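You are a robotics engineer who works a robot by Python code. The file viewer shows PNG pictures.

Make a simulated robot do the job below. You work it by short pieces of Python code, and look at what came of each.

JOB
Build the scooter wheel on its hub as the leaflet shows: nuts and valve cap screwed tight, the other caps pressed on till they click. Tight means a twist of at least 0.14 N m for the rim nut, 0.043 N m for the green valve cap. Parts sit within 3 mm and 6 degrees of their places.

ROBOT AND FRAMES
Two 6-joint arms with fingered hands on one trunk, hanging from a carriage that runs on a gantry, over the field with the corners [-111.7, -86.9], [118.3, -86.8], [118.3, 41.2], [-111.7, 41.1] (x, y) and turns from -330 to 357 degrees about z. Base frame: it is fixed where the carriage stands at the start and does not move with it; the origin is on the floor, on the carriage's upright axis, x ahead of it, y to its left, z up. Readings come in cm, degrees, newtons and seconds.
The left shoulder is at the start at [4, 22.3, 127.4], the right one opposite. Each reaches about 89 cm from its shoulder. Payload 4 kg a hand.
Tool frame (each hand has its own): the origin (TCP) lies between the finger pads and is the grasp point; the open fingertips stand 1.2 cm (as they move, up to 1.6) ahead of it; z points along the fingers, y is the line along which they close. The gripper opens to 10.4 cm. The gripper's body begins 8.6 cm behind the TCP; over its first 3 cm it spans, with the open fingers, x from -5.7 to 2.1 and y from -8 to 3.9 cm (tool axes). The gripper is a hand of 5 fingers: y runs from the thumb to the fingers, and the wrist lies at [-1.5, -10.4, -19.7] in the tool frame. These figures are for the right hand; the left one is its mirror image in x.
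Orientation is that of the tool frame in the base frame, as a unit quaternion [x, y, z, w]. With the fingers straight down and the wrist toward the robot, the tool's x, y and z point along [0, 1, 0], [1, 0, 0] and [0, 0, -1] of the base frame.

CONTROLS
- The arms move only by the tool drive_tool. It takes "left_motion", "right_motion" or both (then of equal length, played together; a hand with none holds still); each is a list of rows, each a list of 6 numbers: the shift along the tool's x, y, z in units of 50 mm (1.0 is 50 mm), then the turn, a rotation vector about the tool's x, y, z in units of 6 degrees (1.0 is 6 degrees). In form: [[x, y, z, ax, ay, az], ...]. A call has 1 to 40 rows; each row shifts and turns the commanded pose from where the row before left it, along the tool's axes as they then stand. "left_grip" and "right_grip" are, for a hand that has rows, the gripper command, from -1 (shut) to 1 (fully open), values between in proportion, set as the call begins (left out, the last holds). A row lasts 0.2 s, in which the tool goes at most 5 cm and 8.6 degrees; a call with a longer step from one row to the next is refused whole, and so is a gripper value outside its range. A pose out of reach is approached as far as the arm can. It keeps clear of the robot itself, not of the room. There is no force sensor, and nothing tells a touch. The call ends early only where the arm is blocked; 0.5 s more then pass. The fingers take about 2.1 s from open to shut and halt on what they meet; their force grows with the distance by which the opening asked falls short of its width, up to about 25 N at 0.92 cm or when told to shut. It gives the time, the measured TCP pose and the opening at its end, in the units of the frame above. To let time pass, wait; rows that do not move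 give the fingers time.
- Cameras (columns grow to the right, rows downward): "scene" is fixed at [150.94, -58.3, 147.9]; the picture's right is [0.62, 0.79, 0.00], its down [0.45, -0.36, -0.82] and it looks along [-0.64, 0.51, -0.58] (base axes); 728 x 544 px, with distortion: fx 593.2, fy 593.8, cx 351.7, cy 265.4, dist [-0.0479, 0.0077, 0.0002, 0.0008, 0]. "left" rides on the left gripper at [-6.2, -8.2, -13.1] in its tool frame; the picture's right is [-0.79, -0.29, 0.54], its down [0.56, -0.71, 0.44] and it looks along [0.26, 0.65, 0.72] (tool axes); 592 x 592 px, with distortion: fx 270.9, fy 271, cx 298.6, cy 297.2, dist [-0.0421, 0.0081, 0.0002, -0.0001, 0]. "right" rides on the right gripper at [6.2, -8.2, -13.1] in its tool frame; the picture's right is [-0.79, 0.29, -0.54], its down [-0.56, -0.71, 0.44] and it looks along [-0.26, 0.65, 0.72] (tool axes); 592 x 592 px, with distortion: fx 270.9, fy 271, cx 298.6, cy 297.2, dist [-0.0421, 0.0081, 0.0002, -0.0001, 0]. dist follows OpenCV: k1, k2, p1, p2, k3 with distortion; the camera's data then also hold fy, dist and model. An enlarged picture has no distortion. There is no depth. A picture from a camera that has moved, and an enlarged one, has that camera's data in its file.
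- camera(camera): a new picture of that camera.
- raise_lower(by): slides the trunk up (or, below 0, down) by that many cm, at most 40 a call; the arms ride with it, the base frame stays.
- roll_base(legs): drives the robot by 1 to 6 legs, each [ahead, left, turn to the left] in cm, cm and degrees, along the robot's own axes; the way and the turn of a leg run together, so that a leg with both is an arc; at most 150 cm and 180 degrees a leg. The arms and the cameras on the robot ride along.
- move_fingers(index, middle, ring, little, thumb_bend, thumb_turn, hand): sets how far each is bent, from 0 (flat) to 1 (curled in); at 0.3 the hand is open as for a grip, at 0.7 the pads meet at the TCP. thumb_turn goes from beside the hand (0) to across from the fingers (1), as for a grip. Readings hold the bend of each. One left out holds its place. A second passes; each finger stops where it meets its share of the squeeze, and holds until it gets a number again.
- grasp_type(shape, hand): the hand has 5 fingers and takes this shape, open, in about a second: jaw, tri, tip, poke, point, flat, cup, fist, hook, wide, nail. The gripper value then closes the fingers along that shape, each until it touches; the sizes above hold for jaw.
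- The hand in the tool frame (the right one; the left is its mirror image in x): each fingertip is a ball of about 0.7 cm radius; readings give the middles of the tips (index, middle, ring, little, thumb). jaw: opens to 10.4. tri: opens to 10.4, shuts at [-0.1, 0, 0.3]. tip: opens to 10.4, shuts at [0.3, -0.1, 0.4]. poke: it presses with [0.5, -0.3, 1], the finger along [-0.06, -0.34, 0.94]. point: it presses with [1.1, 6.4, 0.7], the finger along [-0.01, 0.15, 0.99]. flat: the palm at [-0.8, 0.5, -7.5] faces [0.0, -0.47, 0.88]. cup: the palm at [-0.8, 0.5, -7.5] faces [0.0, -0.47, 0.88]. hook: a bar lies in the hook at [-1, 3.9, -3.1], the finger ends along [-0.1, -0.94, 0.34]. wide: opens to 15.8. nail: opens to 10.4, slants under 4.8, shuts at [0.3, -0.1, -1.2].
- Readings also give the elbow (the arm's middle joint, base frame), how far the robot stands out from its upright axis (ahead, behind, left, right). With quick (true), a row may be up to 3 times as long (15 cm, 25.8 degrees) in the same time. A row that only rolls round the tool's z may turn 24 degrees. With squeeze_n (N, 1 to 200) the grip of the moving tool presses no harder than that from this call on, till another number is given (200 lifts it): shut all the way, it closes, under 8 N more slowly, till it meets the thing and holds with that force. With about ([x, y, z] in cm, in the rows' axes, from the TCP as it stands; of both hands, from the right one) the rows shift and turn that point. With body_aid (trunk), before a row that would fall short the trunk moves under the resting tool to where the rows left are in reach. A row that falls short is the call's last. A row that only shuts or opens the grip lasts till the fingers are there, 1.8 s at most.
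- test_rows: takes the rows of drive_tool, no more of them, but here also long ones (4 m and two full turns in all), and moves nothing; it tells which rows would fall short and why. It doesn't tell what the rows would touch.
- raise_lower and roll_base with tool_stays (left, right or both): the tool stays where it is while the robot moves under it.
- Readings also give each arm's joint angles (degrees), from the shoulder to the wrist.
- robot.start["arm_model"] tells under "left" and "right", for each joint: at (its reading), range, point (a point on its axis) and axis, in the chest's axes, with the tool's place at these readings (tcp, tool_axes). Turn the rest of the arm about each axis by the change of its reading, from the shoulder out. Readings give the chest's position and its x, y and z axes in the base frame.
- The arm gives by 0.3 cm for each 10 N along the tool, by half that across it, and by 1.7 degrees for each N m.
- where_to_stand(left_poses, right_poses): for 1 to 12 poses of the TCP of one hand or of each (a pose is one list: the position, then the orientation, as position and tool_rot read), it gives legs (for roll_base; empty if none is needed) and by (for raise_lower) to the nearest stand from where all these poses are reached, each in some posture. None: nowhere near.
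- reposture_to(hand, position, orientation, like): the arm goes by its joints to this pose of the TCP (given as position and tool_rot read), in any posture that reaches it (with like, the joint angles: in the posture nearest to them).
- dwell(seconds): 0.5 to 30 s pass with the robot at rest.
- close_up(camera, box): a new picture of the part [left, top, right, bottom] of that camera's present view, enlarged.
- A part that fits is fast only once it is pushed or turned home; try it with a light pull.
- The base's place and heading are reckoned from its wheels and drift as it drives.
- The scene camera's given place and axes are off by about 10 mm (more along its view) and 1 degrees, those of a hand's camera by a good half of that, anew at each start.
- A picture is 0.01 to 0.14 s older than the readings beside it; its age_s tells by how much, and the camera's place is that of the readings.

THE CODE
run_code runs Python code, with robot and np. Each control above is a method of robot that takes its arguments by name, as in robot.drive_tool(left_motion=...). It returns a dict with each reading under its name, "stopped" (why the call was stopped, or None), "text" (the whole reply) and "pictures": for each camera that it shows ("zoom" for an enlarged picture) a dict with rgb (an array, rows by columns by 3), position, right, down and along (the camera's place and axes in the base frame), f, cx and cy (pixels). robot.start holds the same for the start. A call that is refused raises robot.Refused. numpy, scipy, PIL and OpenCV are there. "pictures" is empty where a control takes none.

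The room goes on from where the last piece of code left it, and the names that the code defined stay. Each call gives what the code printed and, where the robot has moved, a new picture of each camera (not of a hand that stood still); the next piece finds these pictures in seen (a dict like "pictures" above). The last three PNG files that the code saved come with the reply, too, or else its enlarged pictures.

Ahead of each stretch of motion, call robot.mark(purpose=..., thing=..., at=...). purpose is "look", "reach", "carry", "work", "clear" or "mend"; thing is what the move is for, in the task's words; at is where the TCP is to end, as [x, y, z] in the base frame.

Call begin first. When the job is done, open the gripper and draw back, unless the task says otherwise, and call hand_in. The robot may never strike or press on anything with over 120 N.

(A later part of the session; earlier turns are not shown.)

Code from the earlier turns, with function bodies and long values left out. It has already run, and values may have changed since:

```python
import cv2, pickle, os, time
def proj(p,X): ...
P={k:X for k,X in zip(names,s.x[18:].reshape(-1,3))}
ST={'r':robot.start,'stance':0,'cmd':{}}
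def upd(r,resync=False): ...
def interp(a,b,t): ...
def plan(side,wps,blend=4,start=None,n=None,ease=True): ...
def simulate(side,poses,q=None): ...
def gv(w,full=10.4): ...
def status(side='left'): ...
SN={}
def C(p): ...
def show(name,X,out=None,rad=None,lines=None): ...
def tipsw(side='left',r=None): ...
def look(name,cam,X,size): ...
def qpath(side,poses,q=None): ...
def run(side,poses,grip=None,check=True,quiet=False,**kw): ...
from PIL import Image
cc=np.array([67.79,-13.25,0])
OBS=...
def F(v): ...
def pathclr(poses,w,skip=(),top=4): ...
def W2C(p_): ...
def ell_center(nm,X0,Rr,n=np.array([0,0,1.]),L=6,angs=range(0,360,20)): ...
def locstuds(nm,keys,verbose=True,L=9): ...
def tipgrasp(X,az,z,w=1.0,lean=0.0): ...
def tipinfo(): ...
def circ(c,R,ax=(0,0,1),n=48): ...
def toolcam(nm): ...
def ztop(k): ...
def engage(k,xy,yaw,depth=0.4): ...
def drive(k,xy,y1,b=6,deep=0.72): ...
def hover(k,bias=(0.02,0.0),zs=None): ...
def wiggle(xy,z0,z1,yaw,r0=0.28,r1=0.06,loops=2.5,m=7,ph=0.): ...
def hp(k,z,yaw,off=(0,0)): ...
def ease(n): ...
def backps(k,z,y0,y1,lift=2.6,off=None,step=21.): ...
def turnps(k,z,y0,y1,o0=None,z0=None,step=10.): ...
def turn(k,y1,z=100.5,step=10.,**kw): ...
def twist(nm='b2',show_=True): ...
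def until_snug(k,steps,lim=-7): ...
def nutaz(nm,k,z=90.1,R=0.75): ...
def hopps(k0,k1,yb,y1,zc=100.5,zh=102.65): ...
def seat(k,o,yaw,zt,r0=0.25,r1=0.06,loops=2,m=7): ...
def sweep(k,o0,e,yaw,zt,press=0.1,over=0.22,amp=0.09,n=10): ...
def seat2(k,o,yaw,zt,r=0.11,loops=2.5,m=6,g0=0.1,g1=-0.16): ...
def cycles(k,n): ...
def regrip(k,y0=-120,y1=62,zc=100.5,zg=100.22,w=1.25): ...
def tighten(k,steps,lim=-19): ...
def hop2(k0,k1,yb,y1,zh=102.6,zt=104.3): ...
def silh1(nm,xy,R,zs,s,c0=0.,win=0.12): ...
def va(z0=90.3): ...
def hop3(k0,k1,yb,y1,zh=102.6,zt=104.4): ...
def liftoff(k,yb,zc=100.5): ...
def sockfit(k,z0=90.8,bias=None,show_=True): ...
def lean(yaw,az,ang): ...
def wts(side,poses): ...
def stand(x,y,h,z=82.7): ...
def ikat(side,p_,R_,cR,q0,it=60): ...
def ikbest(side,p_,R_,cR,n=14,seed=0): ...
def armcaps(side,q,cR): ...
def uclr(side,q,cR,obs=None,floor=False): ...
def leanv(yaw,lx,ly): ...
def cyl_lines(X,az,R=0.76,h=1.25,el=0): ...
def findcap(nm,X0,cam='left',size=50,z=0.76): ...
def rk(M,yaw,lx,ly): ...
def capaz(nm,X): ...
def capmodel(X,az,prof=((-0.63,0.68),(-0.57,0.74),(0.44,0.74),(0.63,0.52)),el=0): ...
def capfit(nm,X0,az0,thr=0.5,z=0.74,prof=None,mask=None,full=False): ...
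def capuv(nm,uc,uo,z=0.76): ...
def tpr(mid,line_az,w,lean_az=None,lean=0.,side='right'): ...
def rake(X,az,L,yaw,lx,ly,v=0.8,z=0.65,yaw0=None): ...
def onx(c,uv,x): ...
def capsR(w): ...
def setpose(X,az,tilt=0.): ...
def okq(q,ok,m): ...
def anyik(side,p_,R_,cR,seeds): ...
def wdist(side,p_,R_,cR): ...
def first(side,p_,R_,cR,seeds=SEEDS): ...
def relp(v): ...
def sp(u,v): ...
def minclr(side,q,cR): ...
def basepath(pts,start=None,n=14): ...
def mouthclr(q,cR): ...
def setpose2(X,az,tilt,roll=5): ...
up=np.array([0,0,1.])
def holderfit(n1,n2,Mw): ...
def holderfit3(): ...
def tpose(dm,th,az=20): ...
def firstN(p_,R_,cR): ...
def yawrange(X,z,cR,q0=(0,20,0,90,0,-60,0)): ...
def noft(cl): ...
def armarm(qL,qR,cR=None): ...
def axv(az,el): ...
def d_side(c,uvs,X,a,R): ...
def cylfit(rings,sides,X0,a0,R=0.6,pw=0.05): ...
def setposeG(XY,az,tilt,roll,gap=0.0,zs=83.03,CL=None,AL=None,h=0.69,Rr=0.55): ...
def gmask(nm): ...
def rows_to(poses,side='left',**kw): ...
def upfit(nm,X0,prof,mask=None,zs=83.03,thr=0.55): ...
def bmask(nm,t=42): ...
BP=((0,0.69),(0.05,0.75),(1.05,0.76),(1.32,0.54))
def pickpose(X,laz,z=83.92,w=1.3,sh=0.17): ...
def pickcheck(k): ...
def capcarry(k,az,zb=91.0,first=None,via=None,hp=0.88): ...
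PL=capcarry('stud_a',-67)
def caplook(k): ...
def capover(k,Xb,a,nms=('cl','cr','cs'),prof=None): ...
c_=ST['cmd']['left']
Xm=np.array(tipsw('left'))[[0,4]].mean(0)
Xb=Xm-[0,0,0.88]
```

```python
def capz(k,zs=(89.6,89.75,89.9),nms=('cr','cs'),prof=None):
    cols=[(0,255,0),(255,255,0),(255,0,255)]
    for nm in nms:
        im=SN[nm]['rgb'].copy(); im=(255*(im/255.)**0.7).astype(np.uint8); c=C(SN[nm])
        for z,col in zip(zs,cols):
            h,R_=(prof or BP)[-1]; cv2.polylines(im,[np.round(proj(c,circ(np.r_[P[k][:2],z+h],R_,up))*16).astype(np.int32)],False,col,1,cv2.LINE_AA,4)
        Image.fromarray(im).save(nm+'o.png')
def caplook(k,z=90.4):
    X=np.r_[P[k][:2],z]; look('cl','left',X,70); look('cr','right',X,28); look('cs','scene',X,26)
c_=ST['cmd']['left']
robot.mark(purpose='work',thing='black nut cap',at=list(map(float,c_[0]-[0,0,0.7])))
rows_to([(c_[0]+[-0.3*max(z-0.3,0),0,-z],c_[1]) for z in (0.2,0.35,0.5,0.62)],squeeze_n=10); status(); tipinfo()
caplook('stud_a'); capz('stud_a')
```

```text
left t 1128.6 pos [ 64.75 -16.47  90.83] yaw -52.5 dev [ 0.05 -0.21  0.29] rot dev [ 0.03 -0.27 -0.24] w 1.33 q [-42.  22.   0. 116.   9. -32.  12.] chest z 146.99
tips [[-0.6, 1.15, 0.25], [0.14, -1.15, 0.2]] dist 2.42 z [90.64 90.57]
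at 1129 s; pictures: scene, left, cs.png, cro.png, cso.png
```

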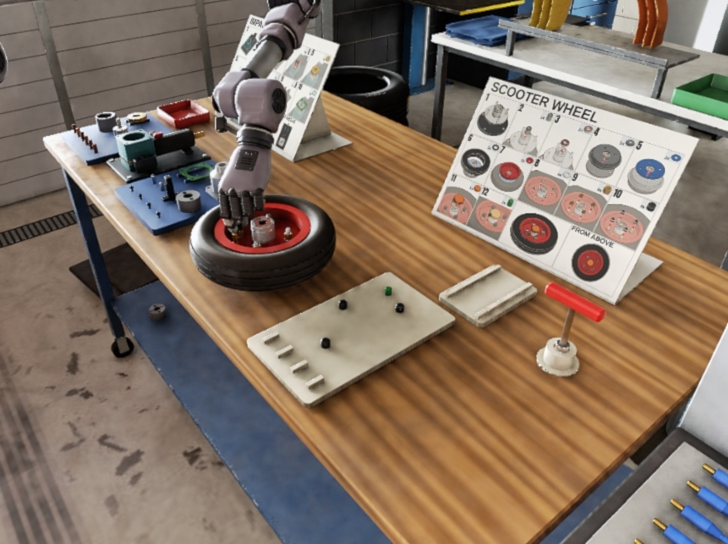

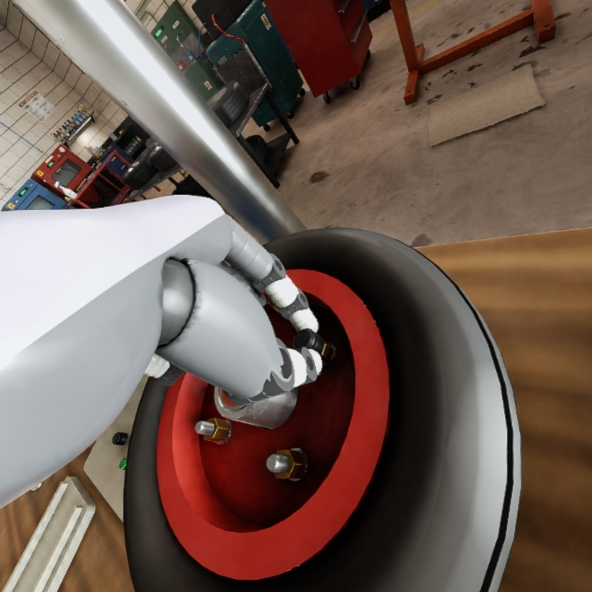

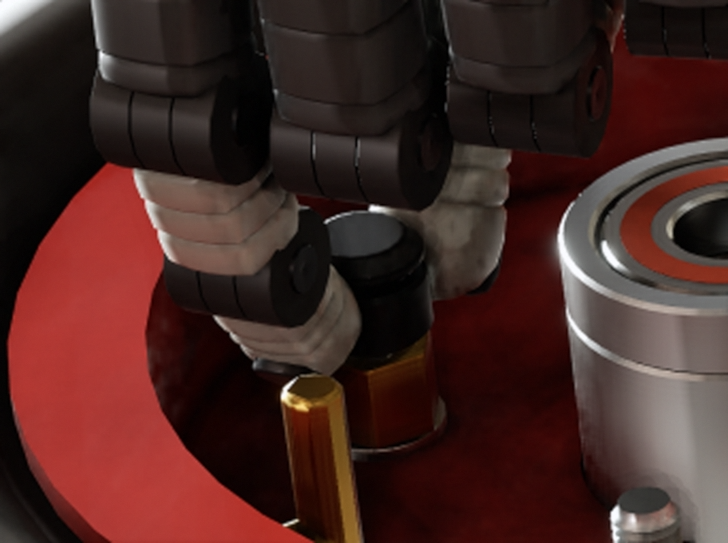

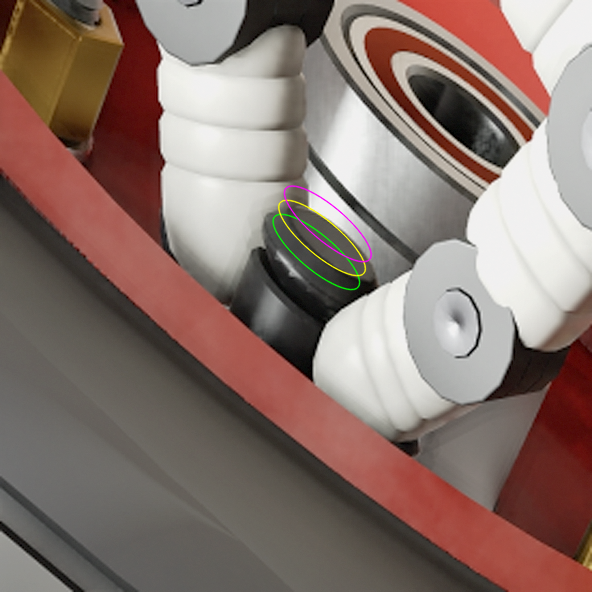

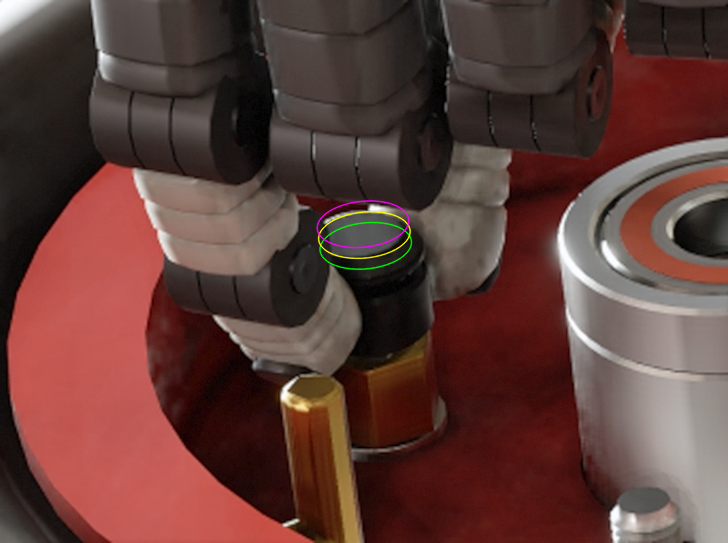

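```python
c_=ST['cmd']['left']
rows_to([(c_[0]+[0,0.5*z,-z],c_[1]) for z in (0.12,0.25,0.38,0.38)],squeeze_n=16); status(); tipinfo()
caplook('stud_a'); capz('stud_a')
```

```text
left t 1129.5 pos [ 64.78 -16.44  90.62] yaw -52.5 dev [ 0.08 -0.37  0.46] rot dev [-0.37 -0.52 -0.24] w 1.32 q [-42.  22.   0. 115.   9. -32.  12.] chest z 146.99
tips [[-0.6, 1.15, 0.25], [0.14, -1.15, 0.2]] dist 2.42 z [90.44 90.35]
at 1130 s; pictures: scene, cs.png, cro.png, cso.png
```

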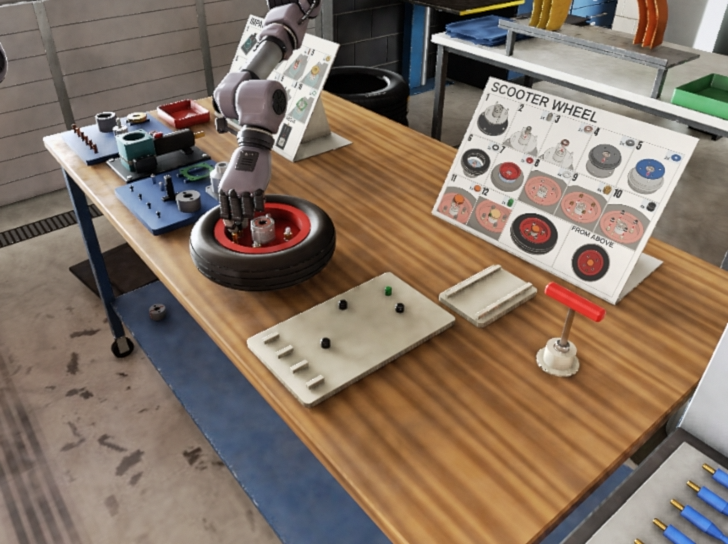

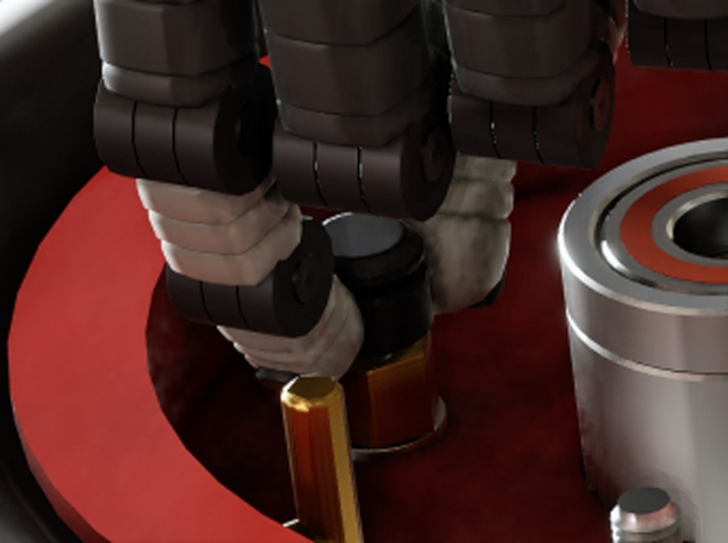

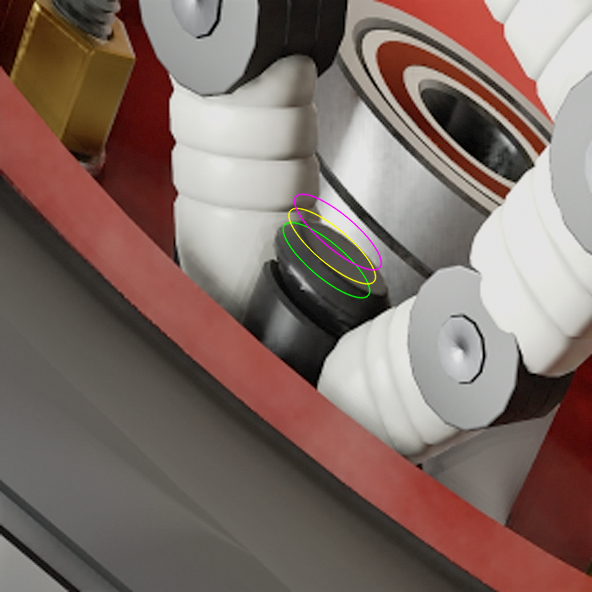

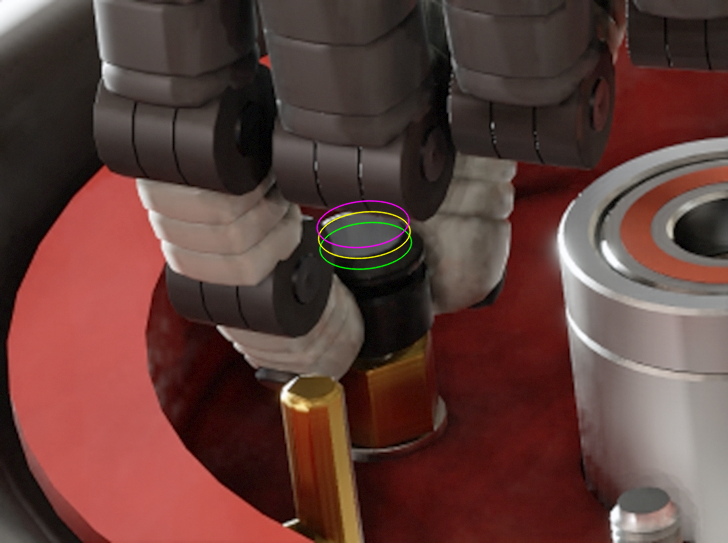

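```python
c_=ST['cmd']['left']
rows_to([(c_[0]+[0.03,-0.1,0.25],c_[1]),(c_[0]+[0.06,-0.2,0.45],c_[1])])
c_=ST['cmd']['left']
rows_to([(c_[0]+[0,0,z],c_[1]) for z in (0.0,0.15,0.3,0.45)],squeeze_n=2); status(); tipinfo()
caplook('stud_a'); capz('stud_a')
```

```text
left t 1131.6 pos [ 64.77 -16.23  90.97] yaw -52.5 dev [ 0.01  0.04 -0.09] rot dev [-0.08 -0.3  -0.24] w 1.23 q [-43.  22.   0. 116.   9. -32.  13.] chest z 146.98
tips [[-0.69, 1.27, 0.31], [-0.13, -1.29, 0.25]] dist 2.62 z [90.73 90.65]
at 1132 s; pictures: scene, left, cs.png, cro.png, cso.png
```

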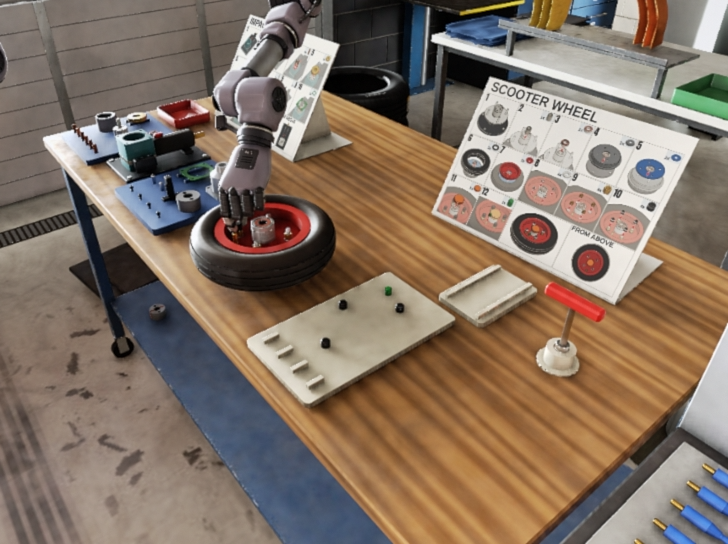

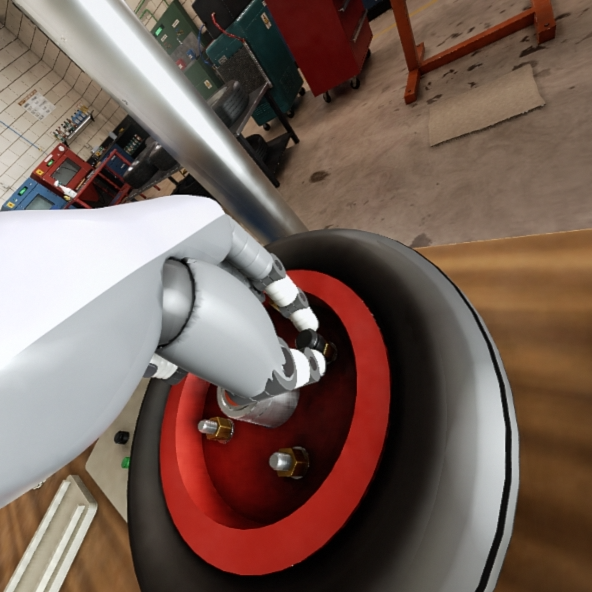

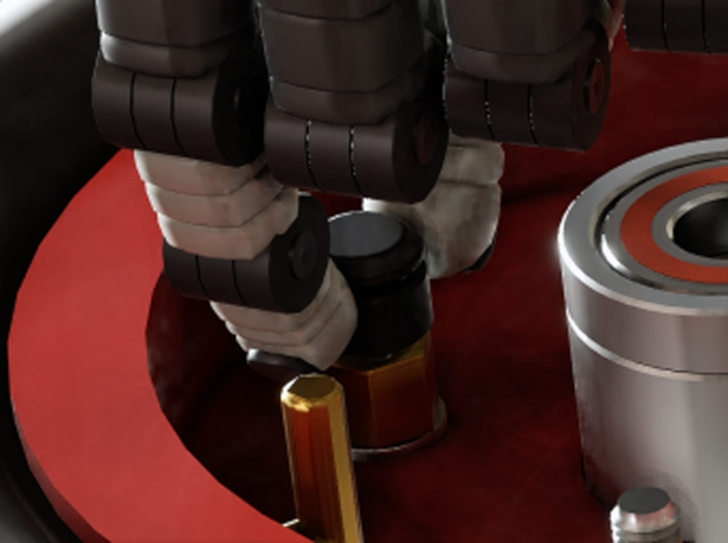

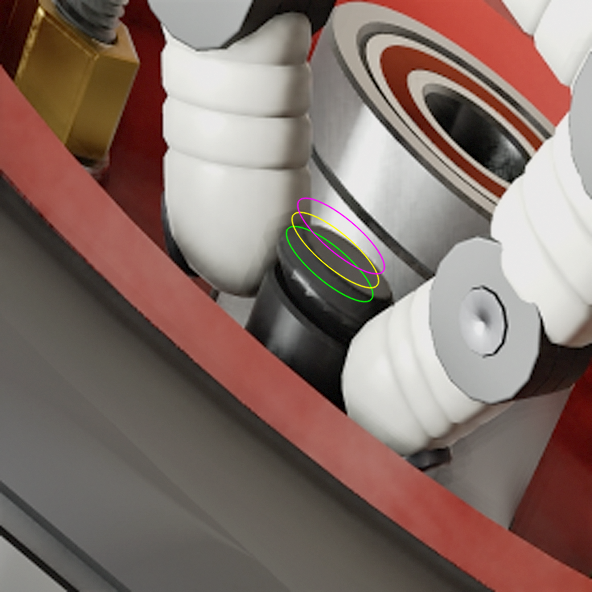

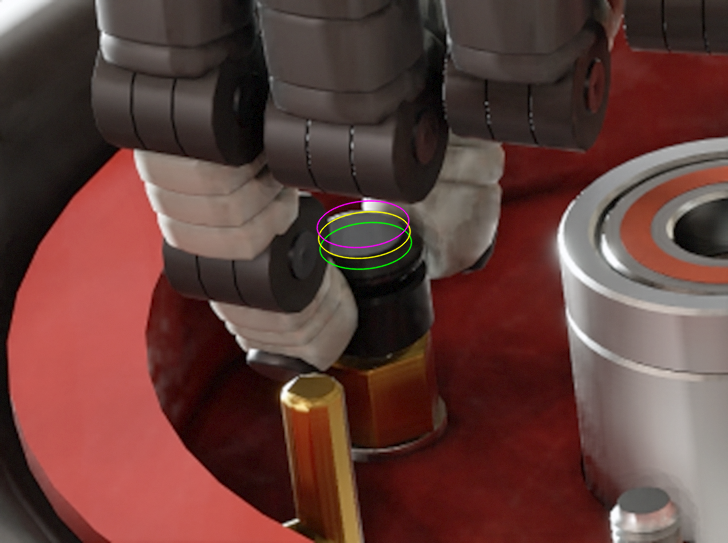

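```python
X=np.r_[P['stud_a'][:2],90.7]; look('cl','left',X,50); im=SN['cl']['rgb']; Image.fromarray((255*(im/255.)**0.6).astype(np.uint8)).save('cl.png')
tw=np.array(tipsw('left'))[[0,4]]; print([np.linalg.norm((t-P['stud_a'])[:2]).round(2) for t in tw], ST['r']['left_bend'])
```

```text
[np.float64(1.27), np.float64(1.36)] [0.65, 0.98, 0.99, 1.0, 0.66, 1.0]
at 1132 s; pictures: cl.png
```

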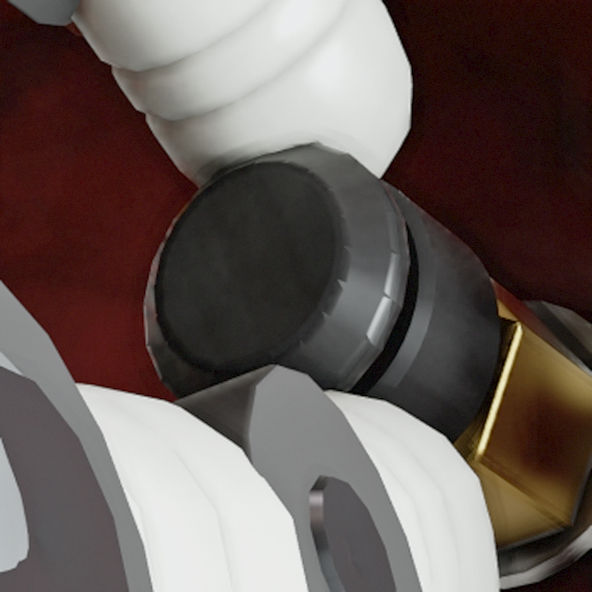

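```python
c_=ST['cmd']['left']
rows_to([(c_[0]+[0,0,z],c_[1]) for z in (0.4,0.9,1.35)]); 
r=robot.drive_tool(left_motion=[[0]*6],left_grip=-1,squeeze_n=20); upd(r); status(); tipinfo()
tw=np.array(tipsw('left'))[[0,4]]; print(tw.mean(0)-P['stud_a'])
caplook('stud_a',91.0); capz('stud_a')
```

```text
left t 1133.8 pos [ 64.71 -16.07  92.36] yaw -52.5 dev [-0.05  0.2  -0.05] rot dev [-0.08 -0.3  -0.24] w 0.02 q [-44.  24.   0. 119.   8. -34.  16.] chest z 146.98
tips [[-0.56, 0.17, 0.42], [0.26, -0.5, 0.19]] dist 1.08 z [91.95 92.14]
[-0.07  0.43  1.48]
at 1134 s; pictures: scene, left, cs.png, cro.png, cso.png
```

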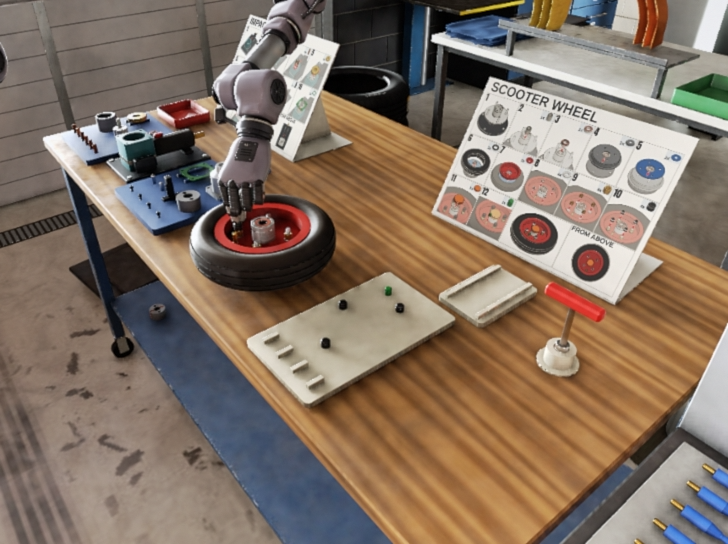

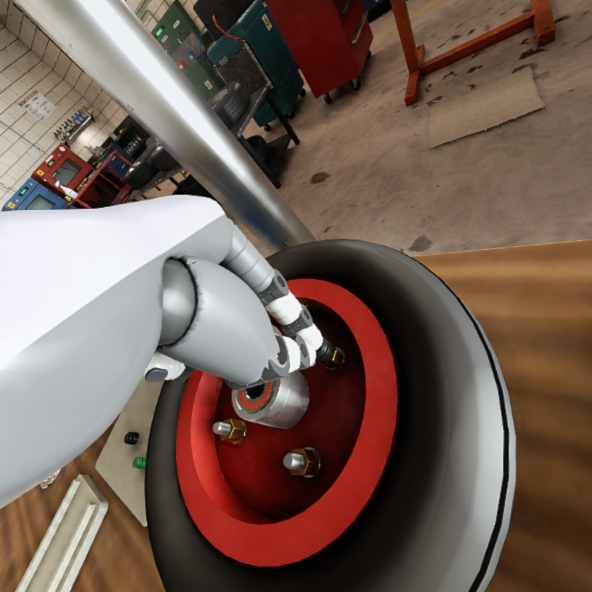

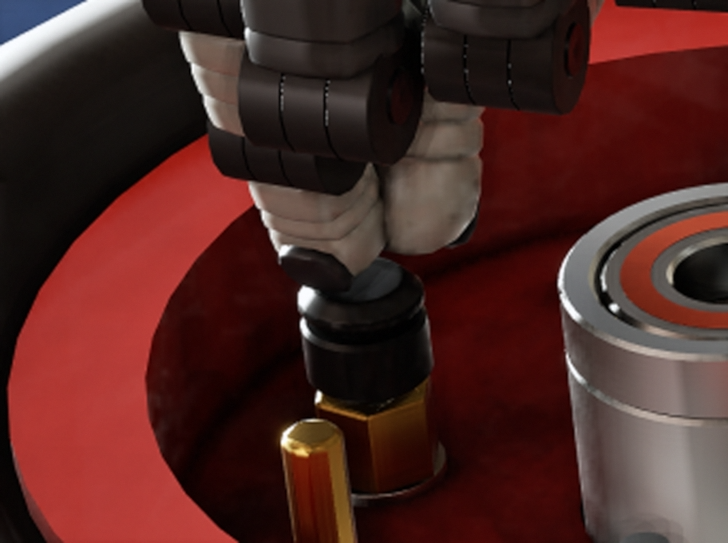

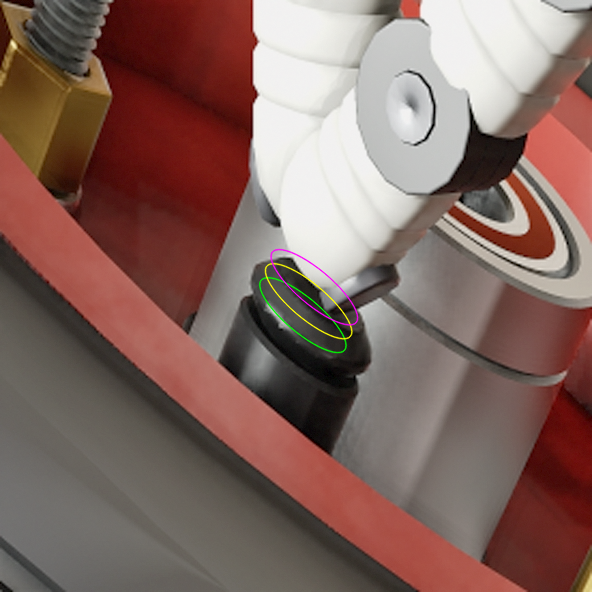

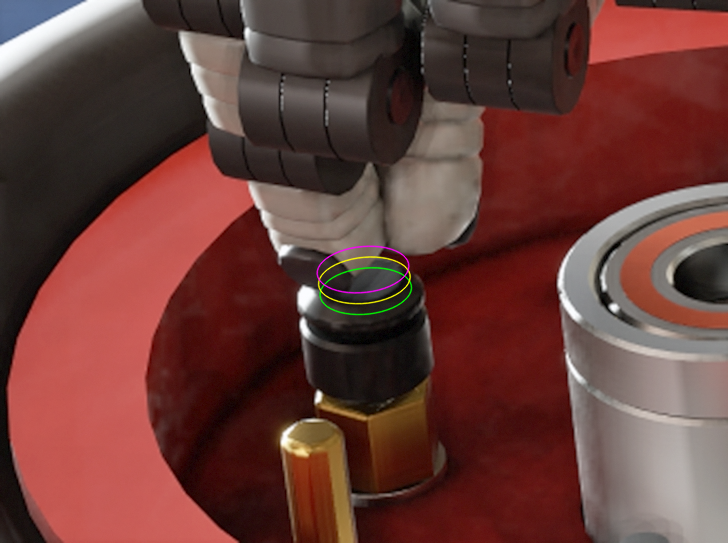

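```python
c_=ST['cmd']['left']
rows_to([(c_[0]+[0.08,-0.05+0.5*max(z-0.2,0),-z],c_[1]) for z in (0.2,0.45,0.7,0.95,1.1)]); status(); tipinfo()
caplook('stud_a',91.0); capz('stud_a')
```

```text
left t 1135.2 pos [ 64.89 -15.81  91.25] yaw -52.5 dev [ 0.05  0.06 -0.06] rot dev [-0.08 -0.3  -0.24] w 0.02 q [-44.  24.   0. 117.   9. -32.  15.] chest z 146.98
tips [[-0.52, -0.84, -0.11], [0.44, 0.56, -0.03]] dist 1.70 z [91.32 91.3 ]
at 1135 s; pictures: scene, left, cs.png, cro.png, cso.png
```

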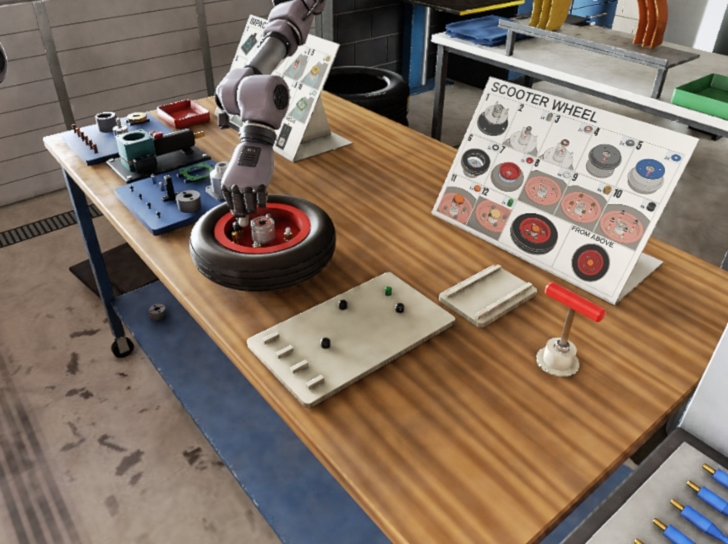

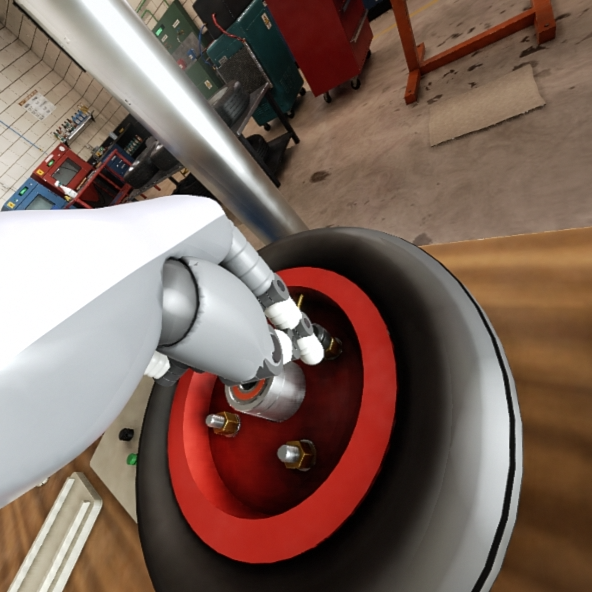

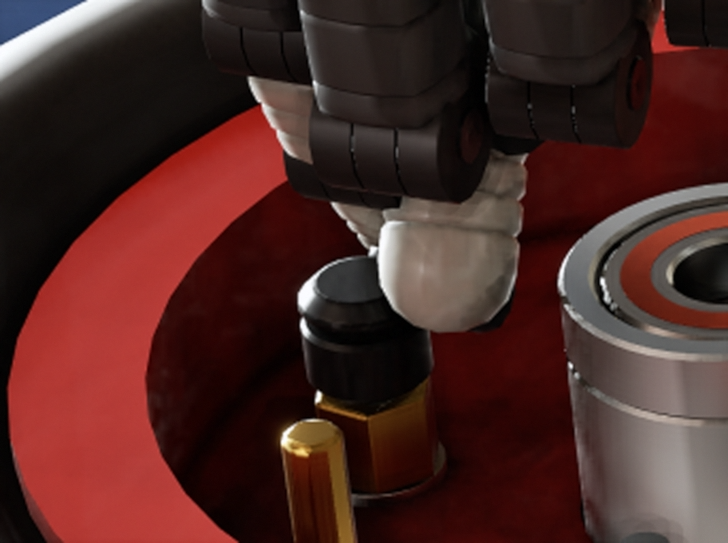

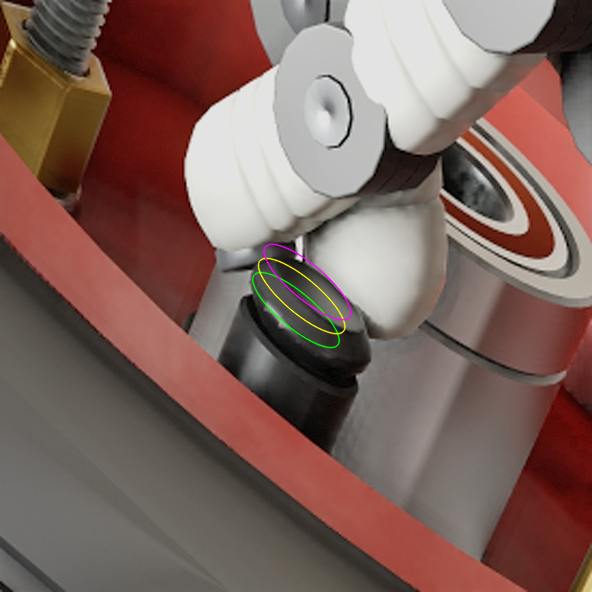

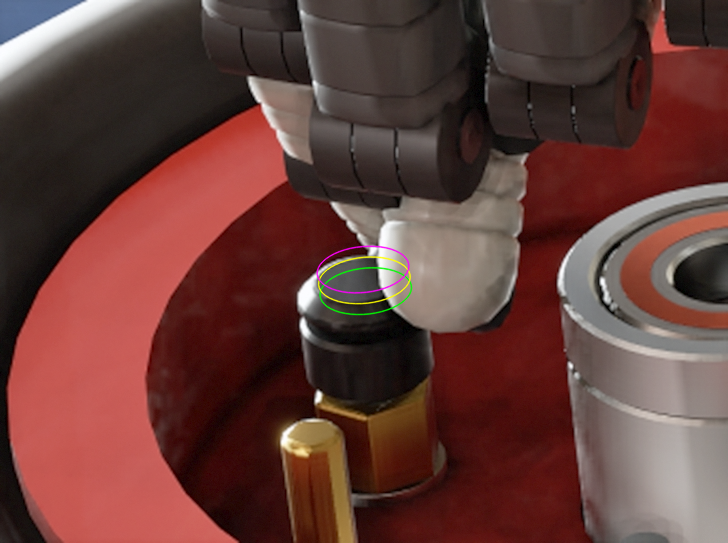

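```python
OBS['capa']=('c',P['stud_a'][:2],0.76,89.6,91.07)
def capreach(k,laz,sh=0.1,w=2.6,z0=1.5):
    c_=ST['cmd']['left']; g_=pickpose(P[k],laz,sh=sh)
    v1=np.r_[c_[0][:2]*0.25+g_[0][:2]*0.75,92.5]; 
    WL=[(c_[0]+[0,0,z0],c_[1],1.2,8.3),(np.r_[c_[0][:2]*0.55+g_[0][:2]*0.45,94.5],interp(c_,g_,0.45)[1],3.2,8.3),(g_[0]+[0,0,5],g_[1],3.2,8.3),(g_[0]+[0,0,1.5],g_[1],1.8),(g_[0]+[0,0,0.03],g_[1],0.8)]
    PL=plan('left',WL,blend=3.0); print(len(PL),simulate('left',PL),pathclr(PL[2:],w)); return PL,g_
c_=ST['cmd']['left']
robot.mark(purpose='clear',thing='black nut cap',at=list(map(float,c_[0]+[0,0,1.3])))
rows_to([(c_[0]+[0,0,z],c_[1]) for z in (0.6,1.3)])
PL,g_=capreach('cap2',-55)
robot.mark(purpose='reach',thing='black nut cap',at=list(map(float,g_[0])))
if pathclr(PL[2:],2.6)[0][0]>0.15:
    run('left',PL,grip=gv(2.6)); pickcheck('cap2')
```

```text
16 {'ok': True, 'margin': np.float64(18.9), 'jump': np.float64(14.2), 'elbow_z': 123, 'q': array([ -4.,  45.,   0.,  52.,  85., -27., -43.])} [(0.14, 'tray', 'th'), (0.49, 'cap2', 'th'), (1.14, 'table', 'th'), (1.43, 'boss', 'th')]
at 1136 s; pictures: scene, left
```

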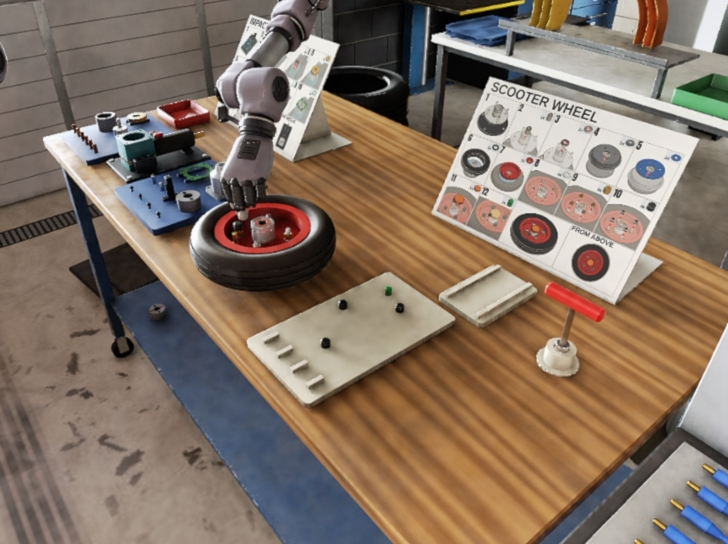

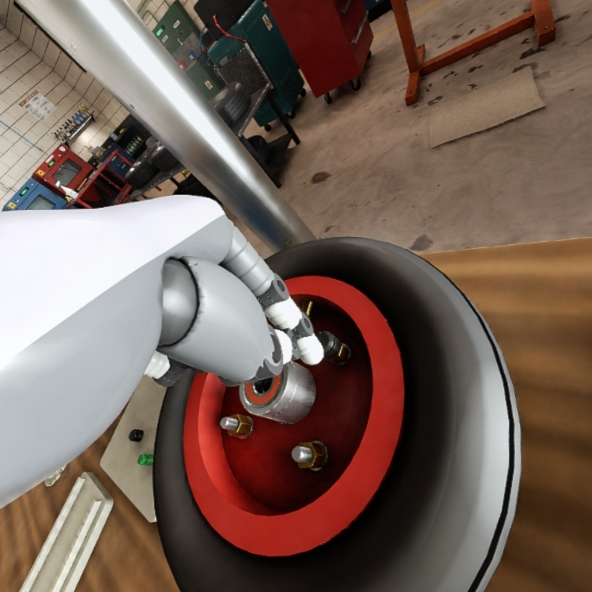

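```python
run('left',PL,grip=gv(2.6)); pickcheck('cap2')
```

```text
left t 1139.4 pos [94.2  -3.14 84.4 ] yaw -40.5 dev [-0.09  0.04  0.03] rot dev [-0.16 -0.16 -0.26] w 2.63 q [ -4.  46.   0.  52.  85. -27. -44.] chest z 146.98
tips [[95.19 -4.94 84.12]
 [92.6  -1.76 83.98]]
at 1139 s; pictures: scene, left, pl.png, ps.png, pr.png
```

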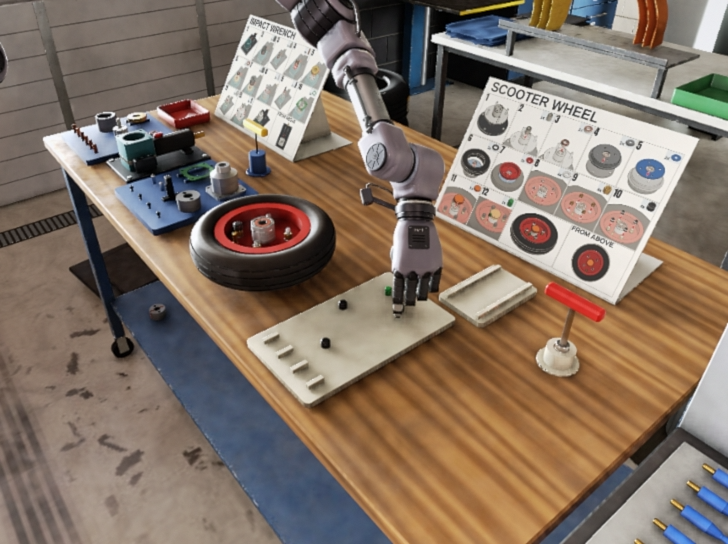

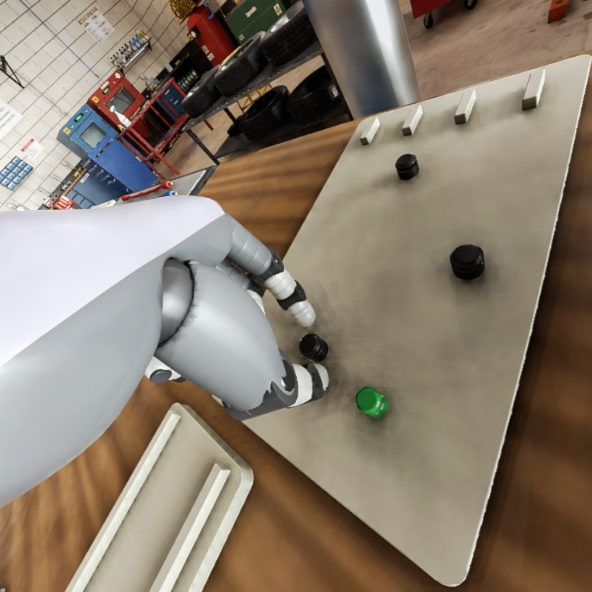

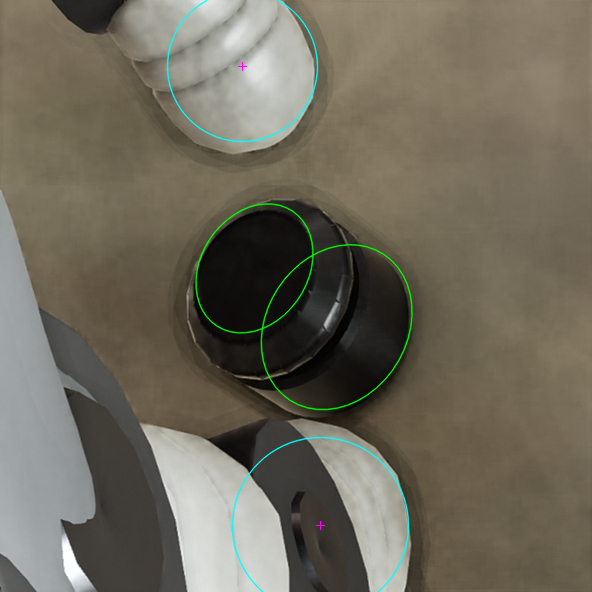

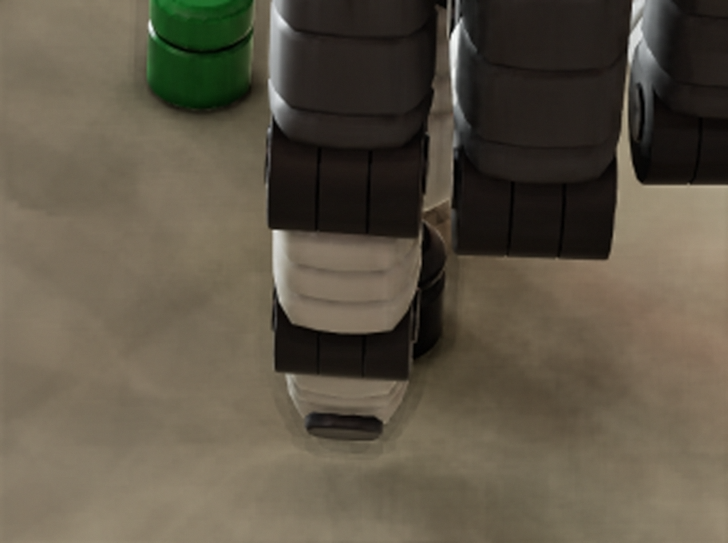

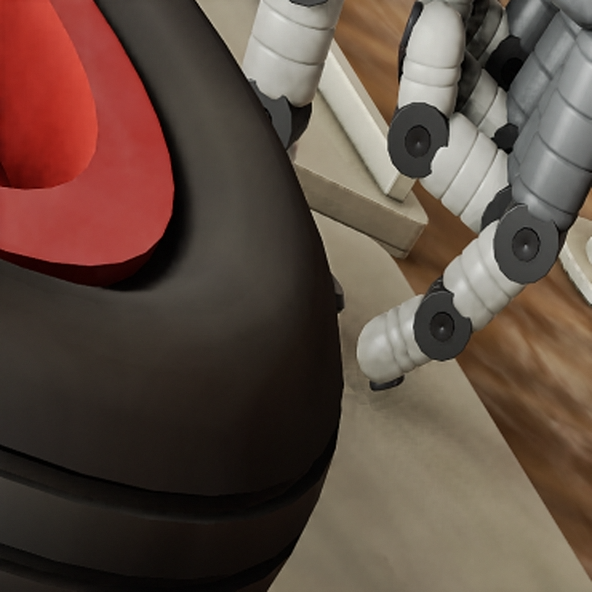

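```python
def capclose(dz=-0.1,sq=6):
    c_=ST['cmd']['left']; rows_to([(c_[0]+[0,0,dz],c_[1])]*4,left_grip=gv(0.6),squeeze_n=sq); status(); tipinfo()
    T_=np.array(ST['r']['left_fingertips'])[[0,4]]; return np.linalg.norm(T_[0]-T_[1])
d=capclose(-0.1)
X=np.array(tipsw('left'))[[0,4]].mean(0); look('pl','left',X,80)
if 2.3<d<2.65:
    OBS.pop('cap2'); PL=capcarry('stud_c',-60)
    robot.mark(purpose='carry',thing='black nut cap',at=list(map(float,PL[-1][0])))
    print([q.round().tolist() for q,ok in qpath('left',PL)][::2])
    if pathclr(PL[3:],1.3)[0][0]>0.5:
        run('left',PL); tipinfo(); caplook('stud_c',91.0)
        Xm=np.array(tipsw('left'))[[0,4]].mean(0); Xb=Xm-[0,0,0.88]; print(Xb-P['stud_c']); capover('stud_c',Xb,up)
```

```text
left t 1141.3 pos [94.23 -3.21 84.31] yaw -40.4 dev [-0.06 -0.03  0.04] rot dev [ 0.05 -0.07 -0.15] w 0.98 q [ -3.  45.   0.  52.  85. -27. -44.] chest z 146.98
tips [[-0.57, 1.11, 0.38], [0.17, -1.34, 0.33]] dist 2.56 z [83.99 83.91]
16 {'ok': True, 'margin': np.float64(12.9), 'jump': np.float64(18.3), 'elbow_z': 123, 'q': array([-49.,  42.,   0., 109.,  -3., -21.,  48.])} [(0.88, 'studc', 'th'), (1.54, 'rlip', 'th'), (1.58, 'nutc', 'th'), (1.87, 'boss', 'idx')]
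[[-5.0, 46.0, 0.0, 54.0, 83.0, -27.0, -41.0], [-14.0, 50.0, 0.0, 67.0, 75.0, -24.0, -24.0], [-29.0, 58.0, 0.0, 84.0, 59.0, -18.0, 3.0], [-42.0, 61.0, 0.0, 93.0, 28.0, -11.0, 38.0], [-48.0, 59.0, 0.0, 97.0, 2.0, -11.0, 63.0], [-52.0, 56.0, 0.0, 103.0, -11.0, -15.0, 71.0], [-53.0, 48.0, 0.0, 110.0, -11.0, -20.0, 62.0], [-50.0, 43.0, 0.0, 109.0, -4.0, -21.0, 50.0]]
left t 1144.9 pos [71.27 -9.98 92.17] yaw -45.1 dev [ 0.02 -0.05 -0.07] rot dev [ 0.06 -0.06  0.23] w 0.96 q [-49.  42.   0. 109.  -3. -21.  49.] chest z 146.98
tips [[-0.57, 1.11, 0.38], [0.01, -1.26, 0.27]] dist 2.44 z [91.85 91.84]
[-0.   -0.13  0.41]
at 1145 s; pictures: scene, left, clo.png, cro.png, cso.png
```

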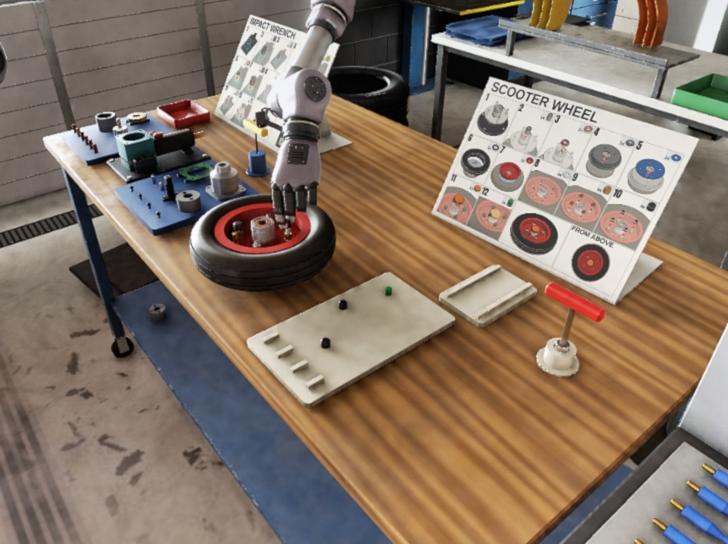

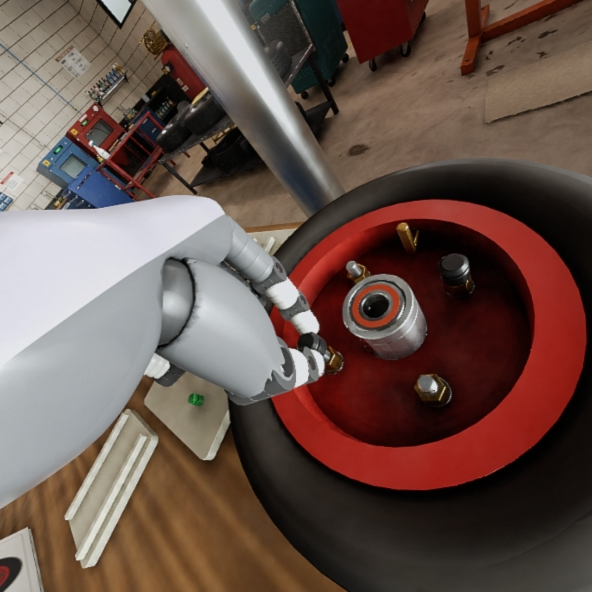

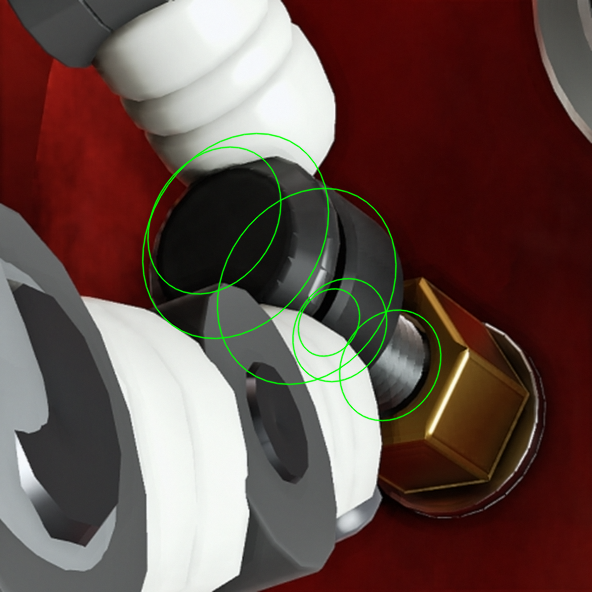

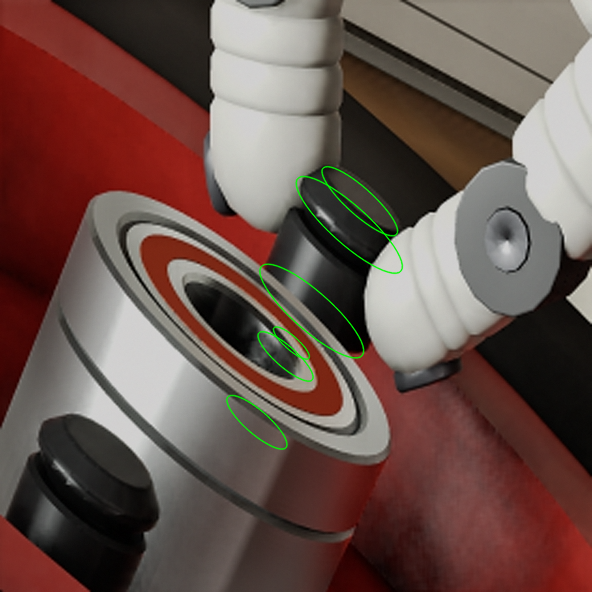

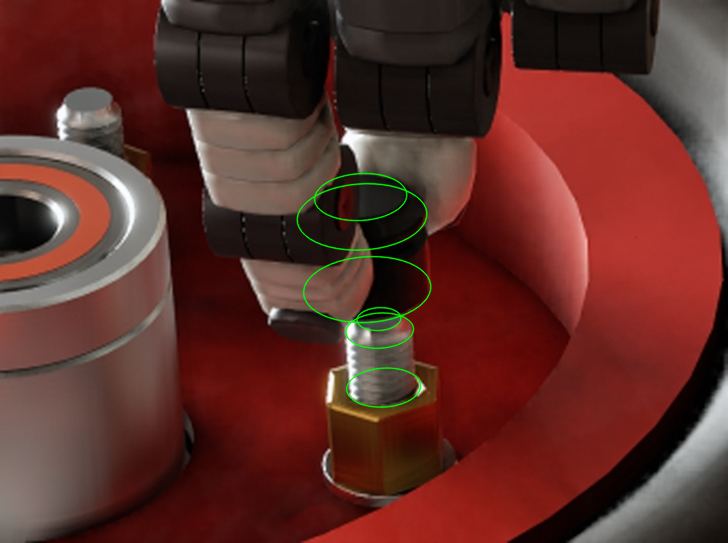

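```python
def bright(nm,gam=0.55,out=None,lines=None):
    im=(255*(SN[nm]['rgb']/255.)**gam).astype(np.uint8).copy()
    for l in lines or []: cv2.polylines(im,[np.round(proj(C(SN[nm]),l)*16).astype(np.int32)],False,(0,255,0),1,cv2.LINE_AA,4)
    Image.fromarray(im).save((out or nm)+'.png')
BOSS=np.r_[cc[:2],91.62]
look('lw','left',np.r_[cc[:2],90.5],200); locstuds('lw',['stud_b','stud_d'])
Xr,e=ell_center('cr',BOSS,1.17,L=8,angs=range(0,360,20)); print(Xr-BOSS,e)
bright('cl',lines=[circ(np.r_[P['stud_c'][:2],89.6],0.44,up)]); bright('cr',lines=[circ(BOSS,1.17,up),circ(np.r_[P['stud_a'][:2],91.06],0.54,up)]); bright('cs')
```

```text
stud_b [ 0.04 -0.01  0.  ] 3.7 [419.4 498.9]
stud_d [ 0.13 -0.02  0.  ] 0.8 [198.  156.7]
loc [-0.04 -0.01 -0.05  0.02  0.01 -0.07] res px [-0.6  0.1  1.6 -0.1]
[-0.05 -0.05  0.  ] 1.5155109569102012
at 1145 s; pictures: cl.png, cr.png, cs.png
```

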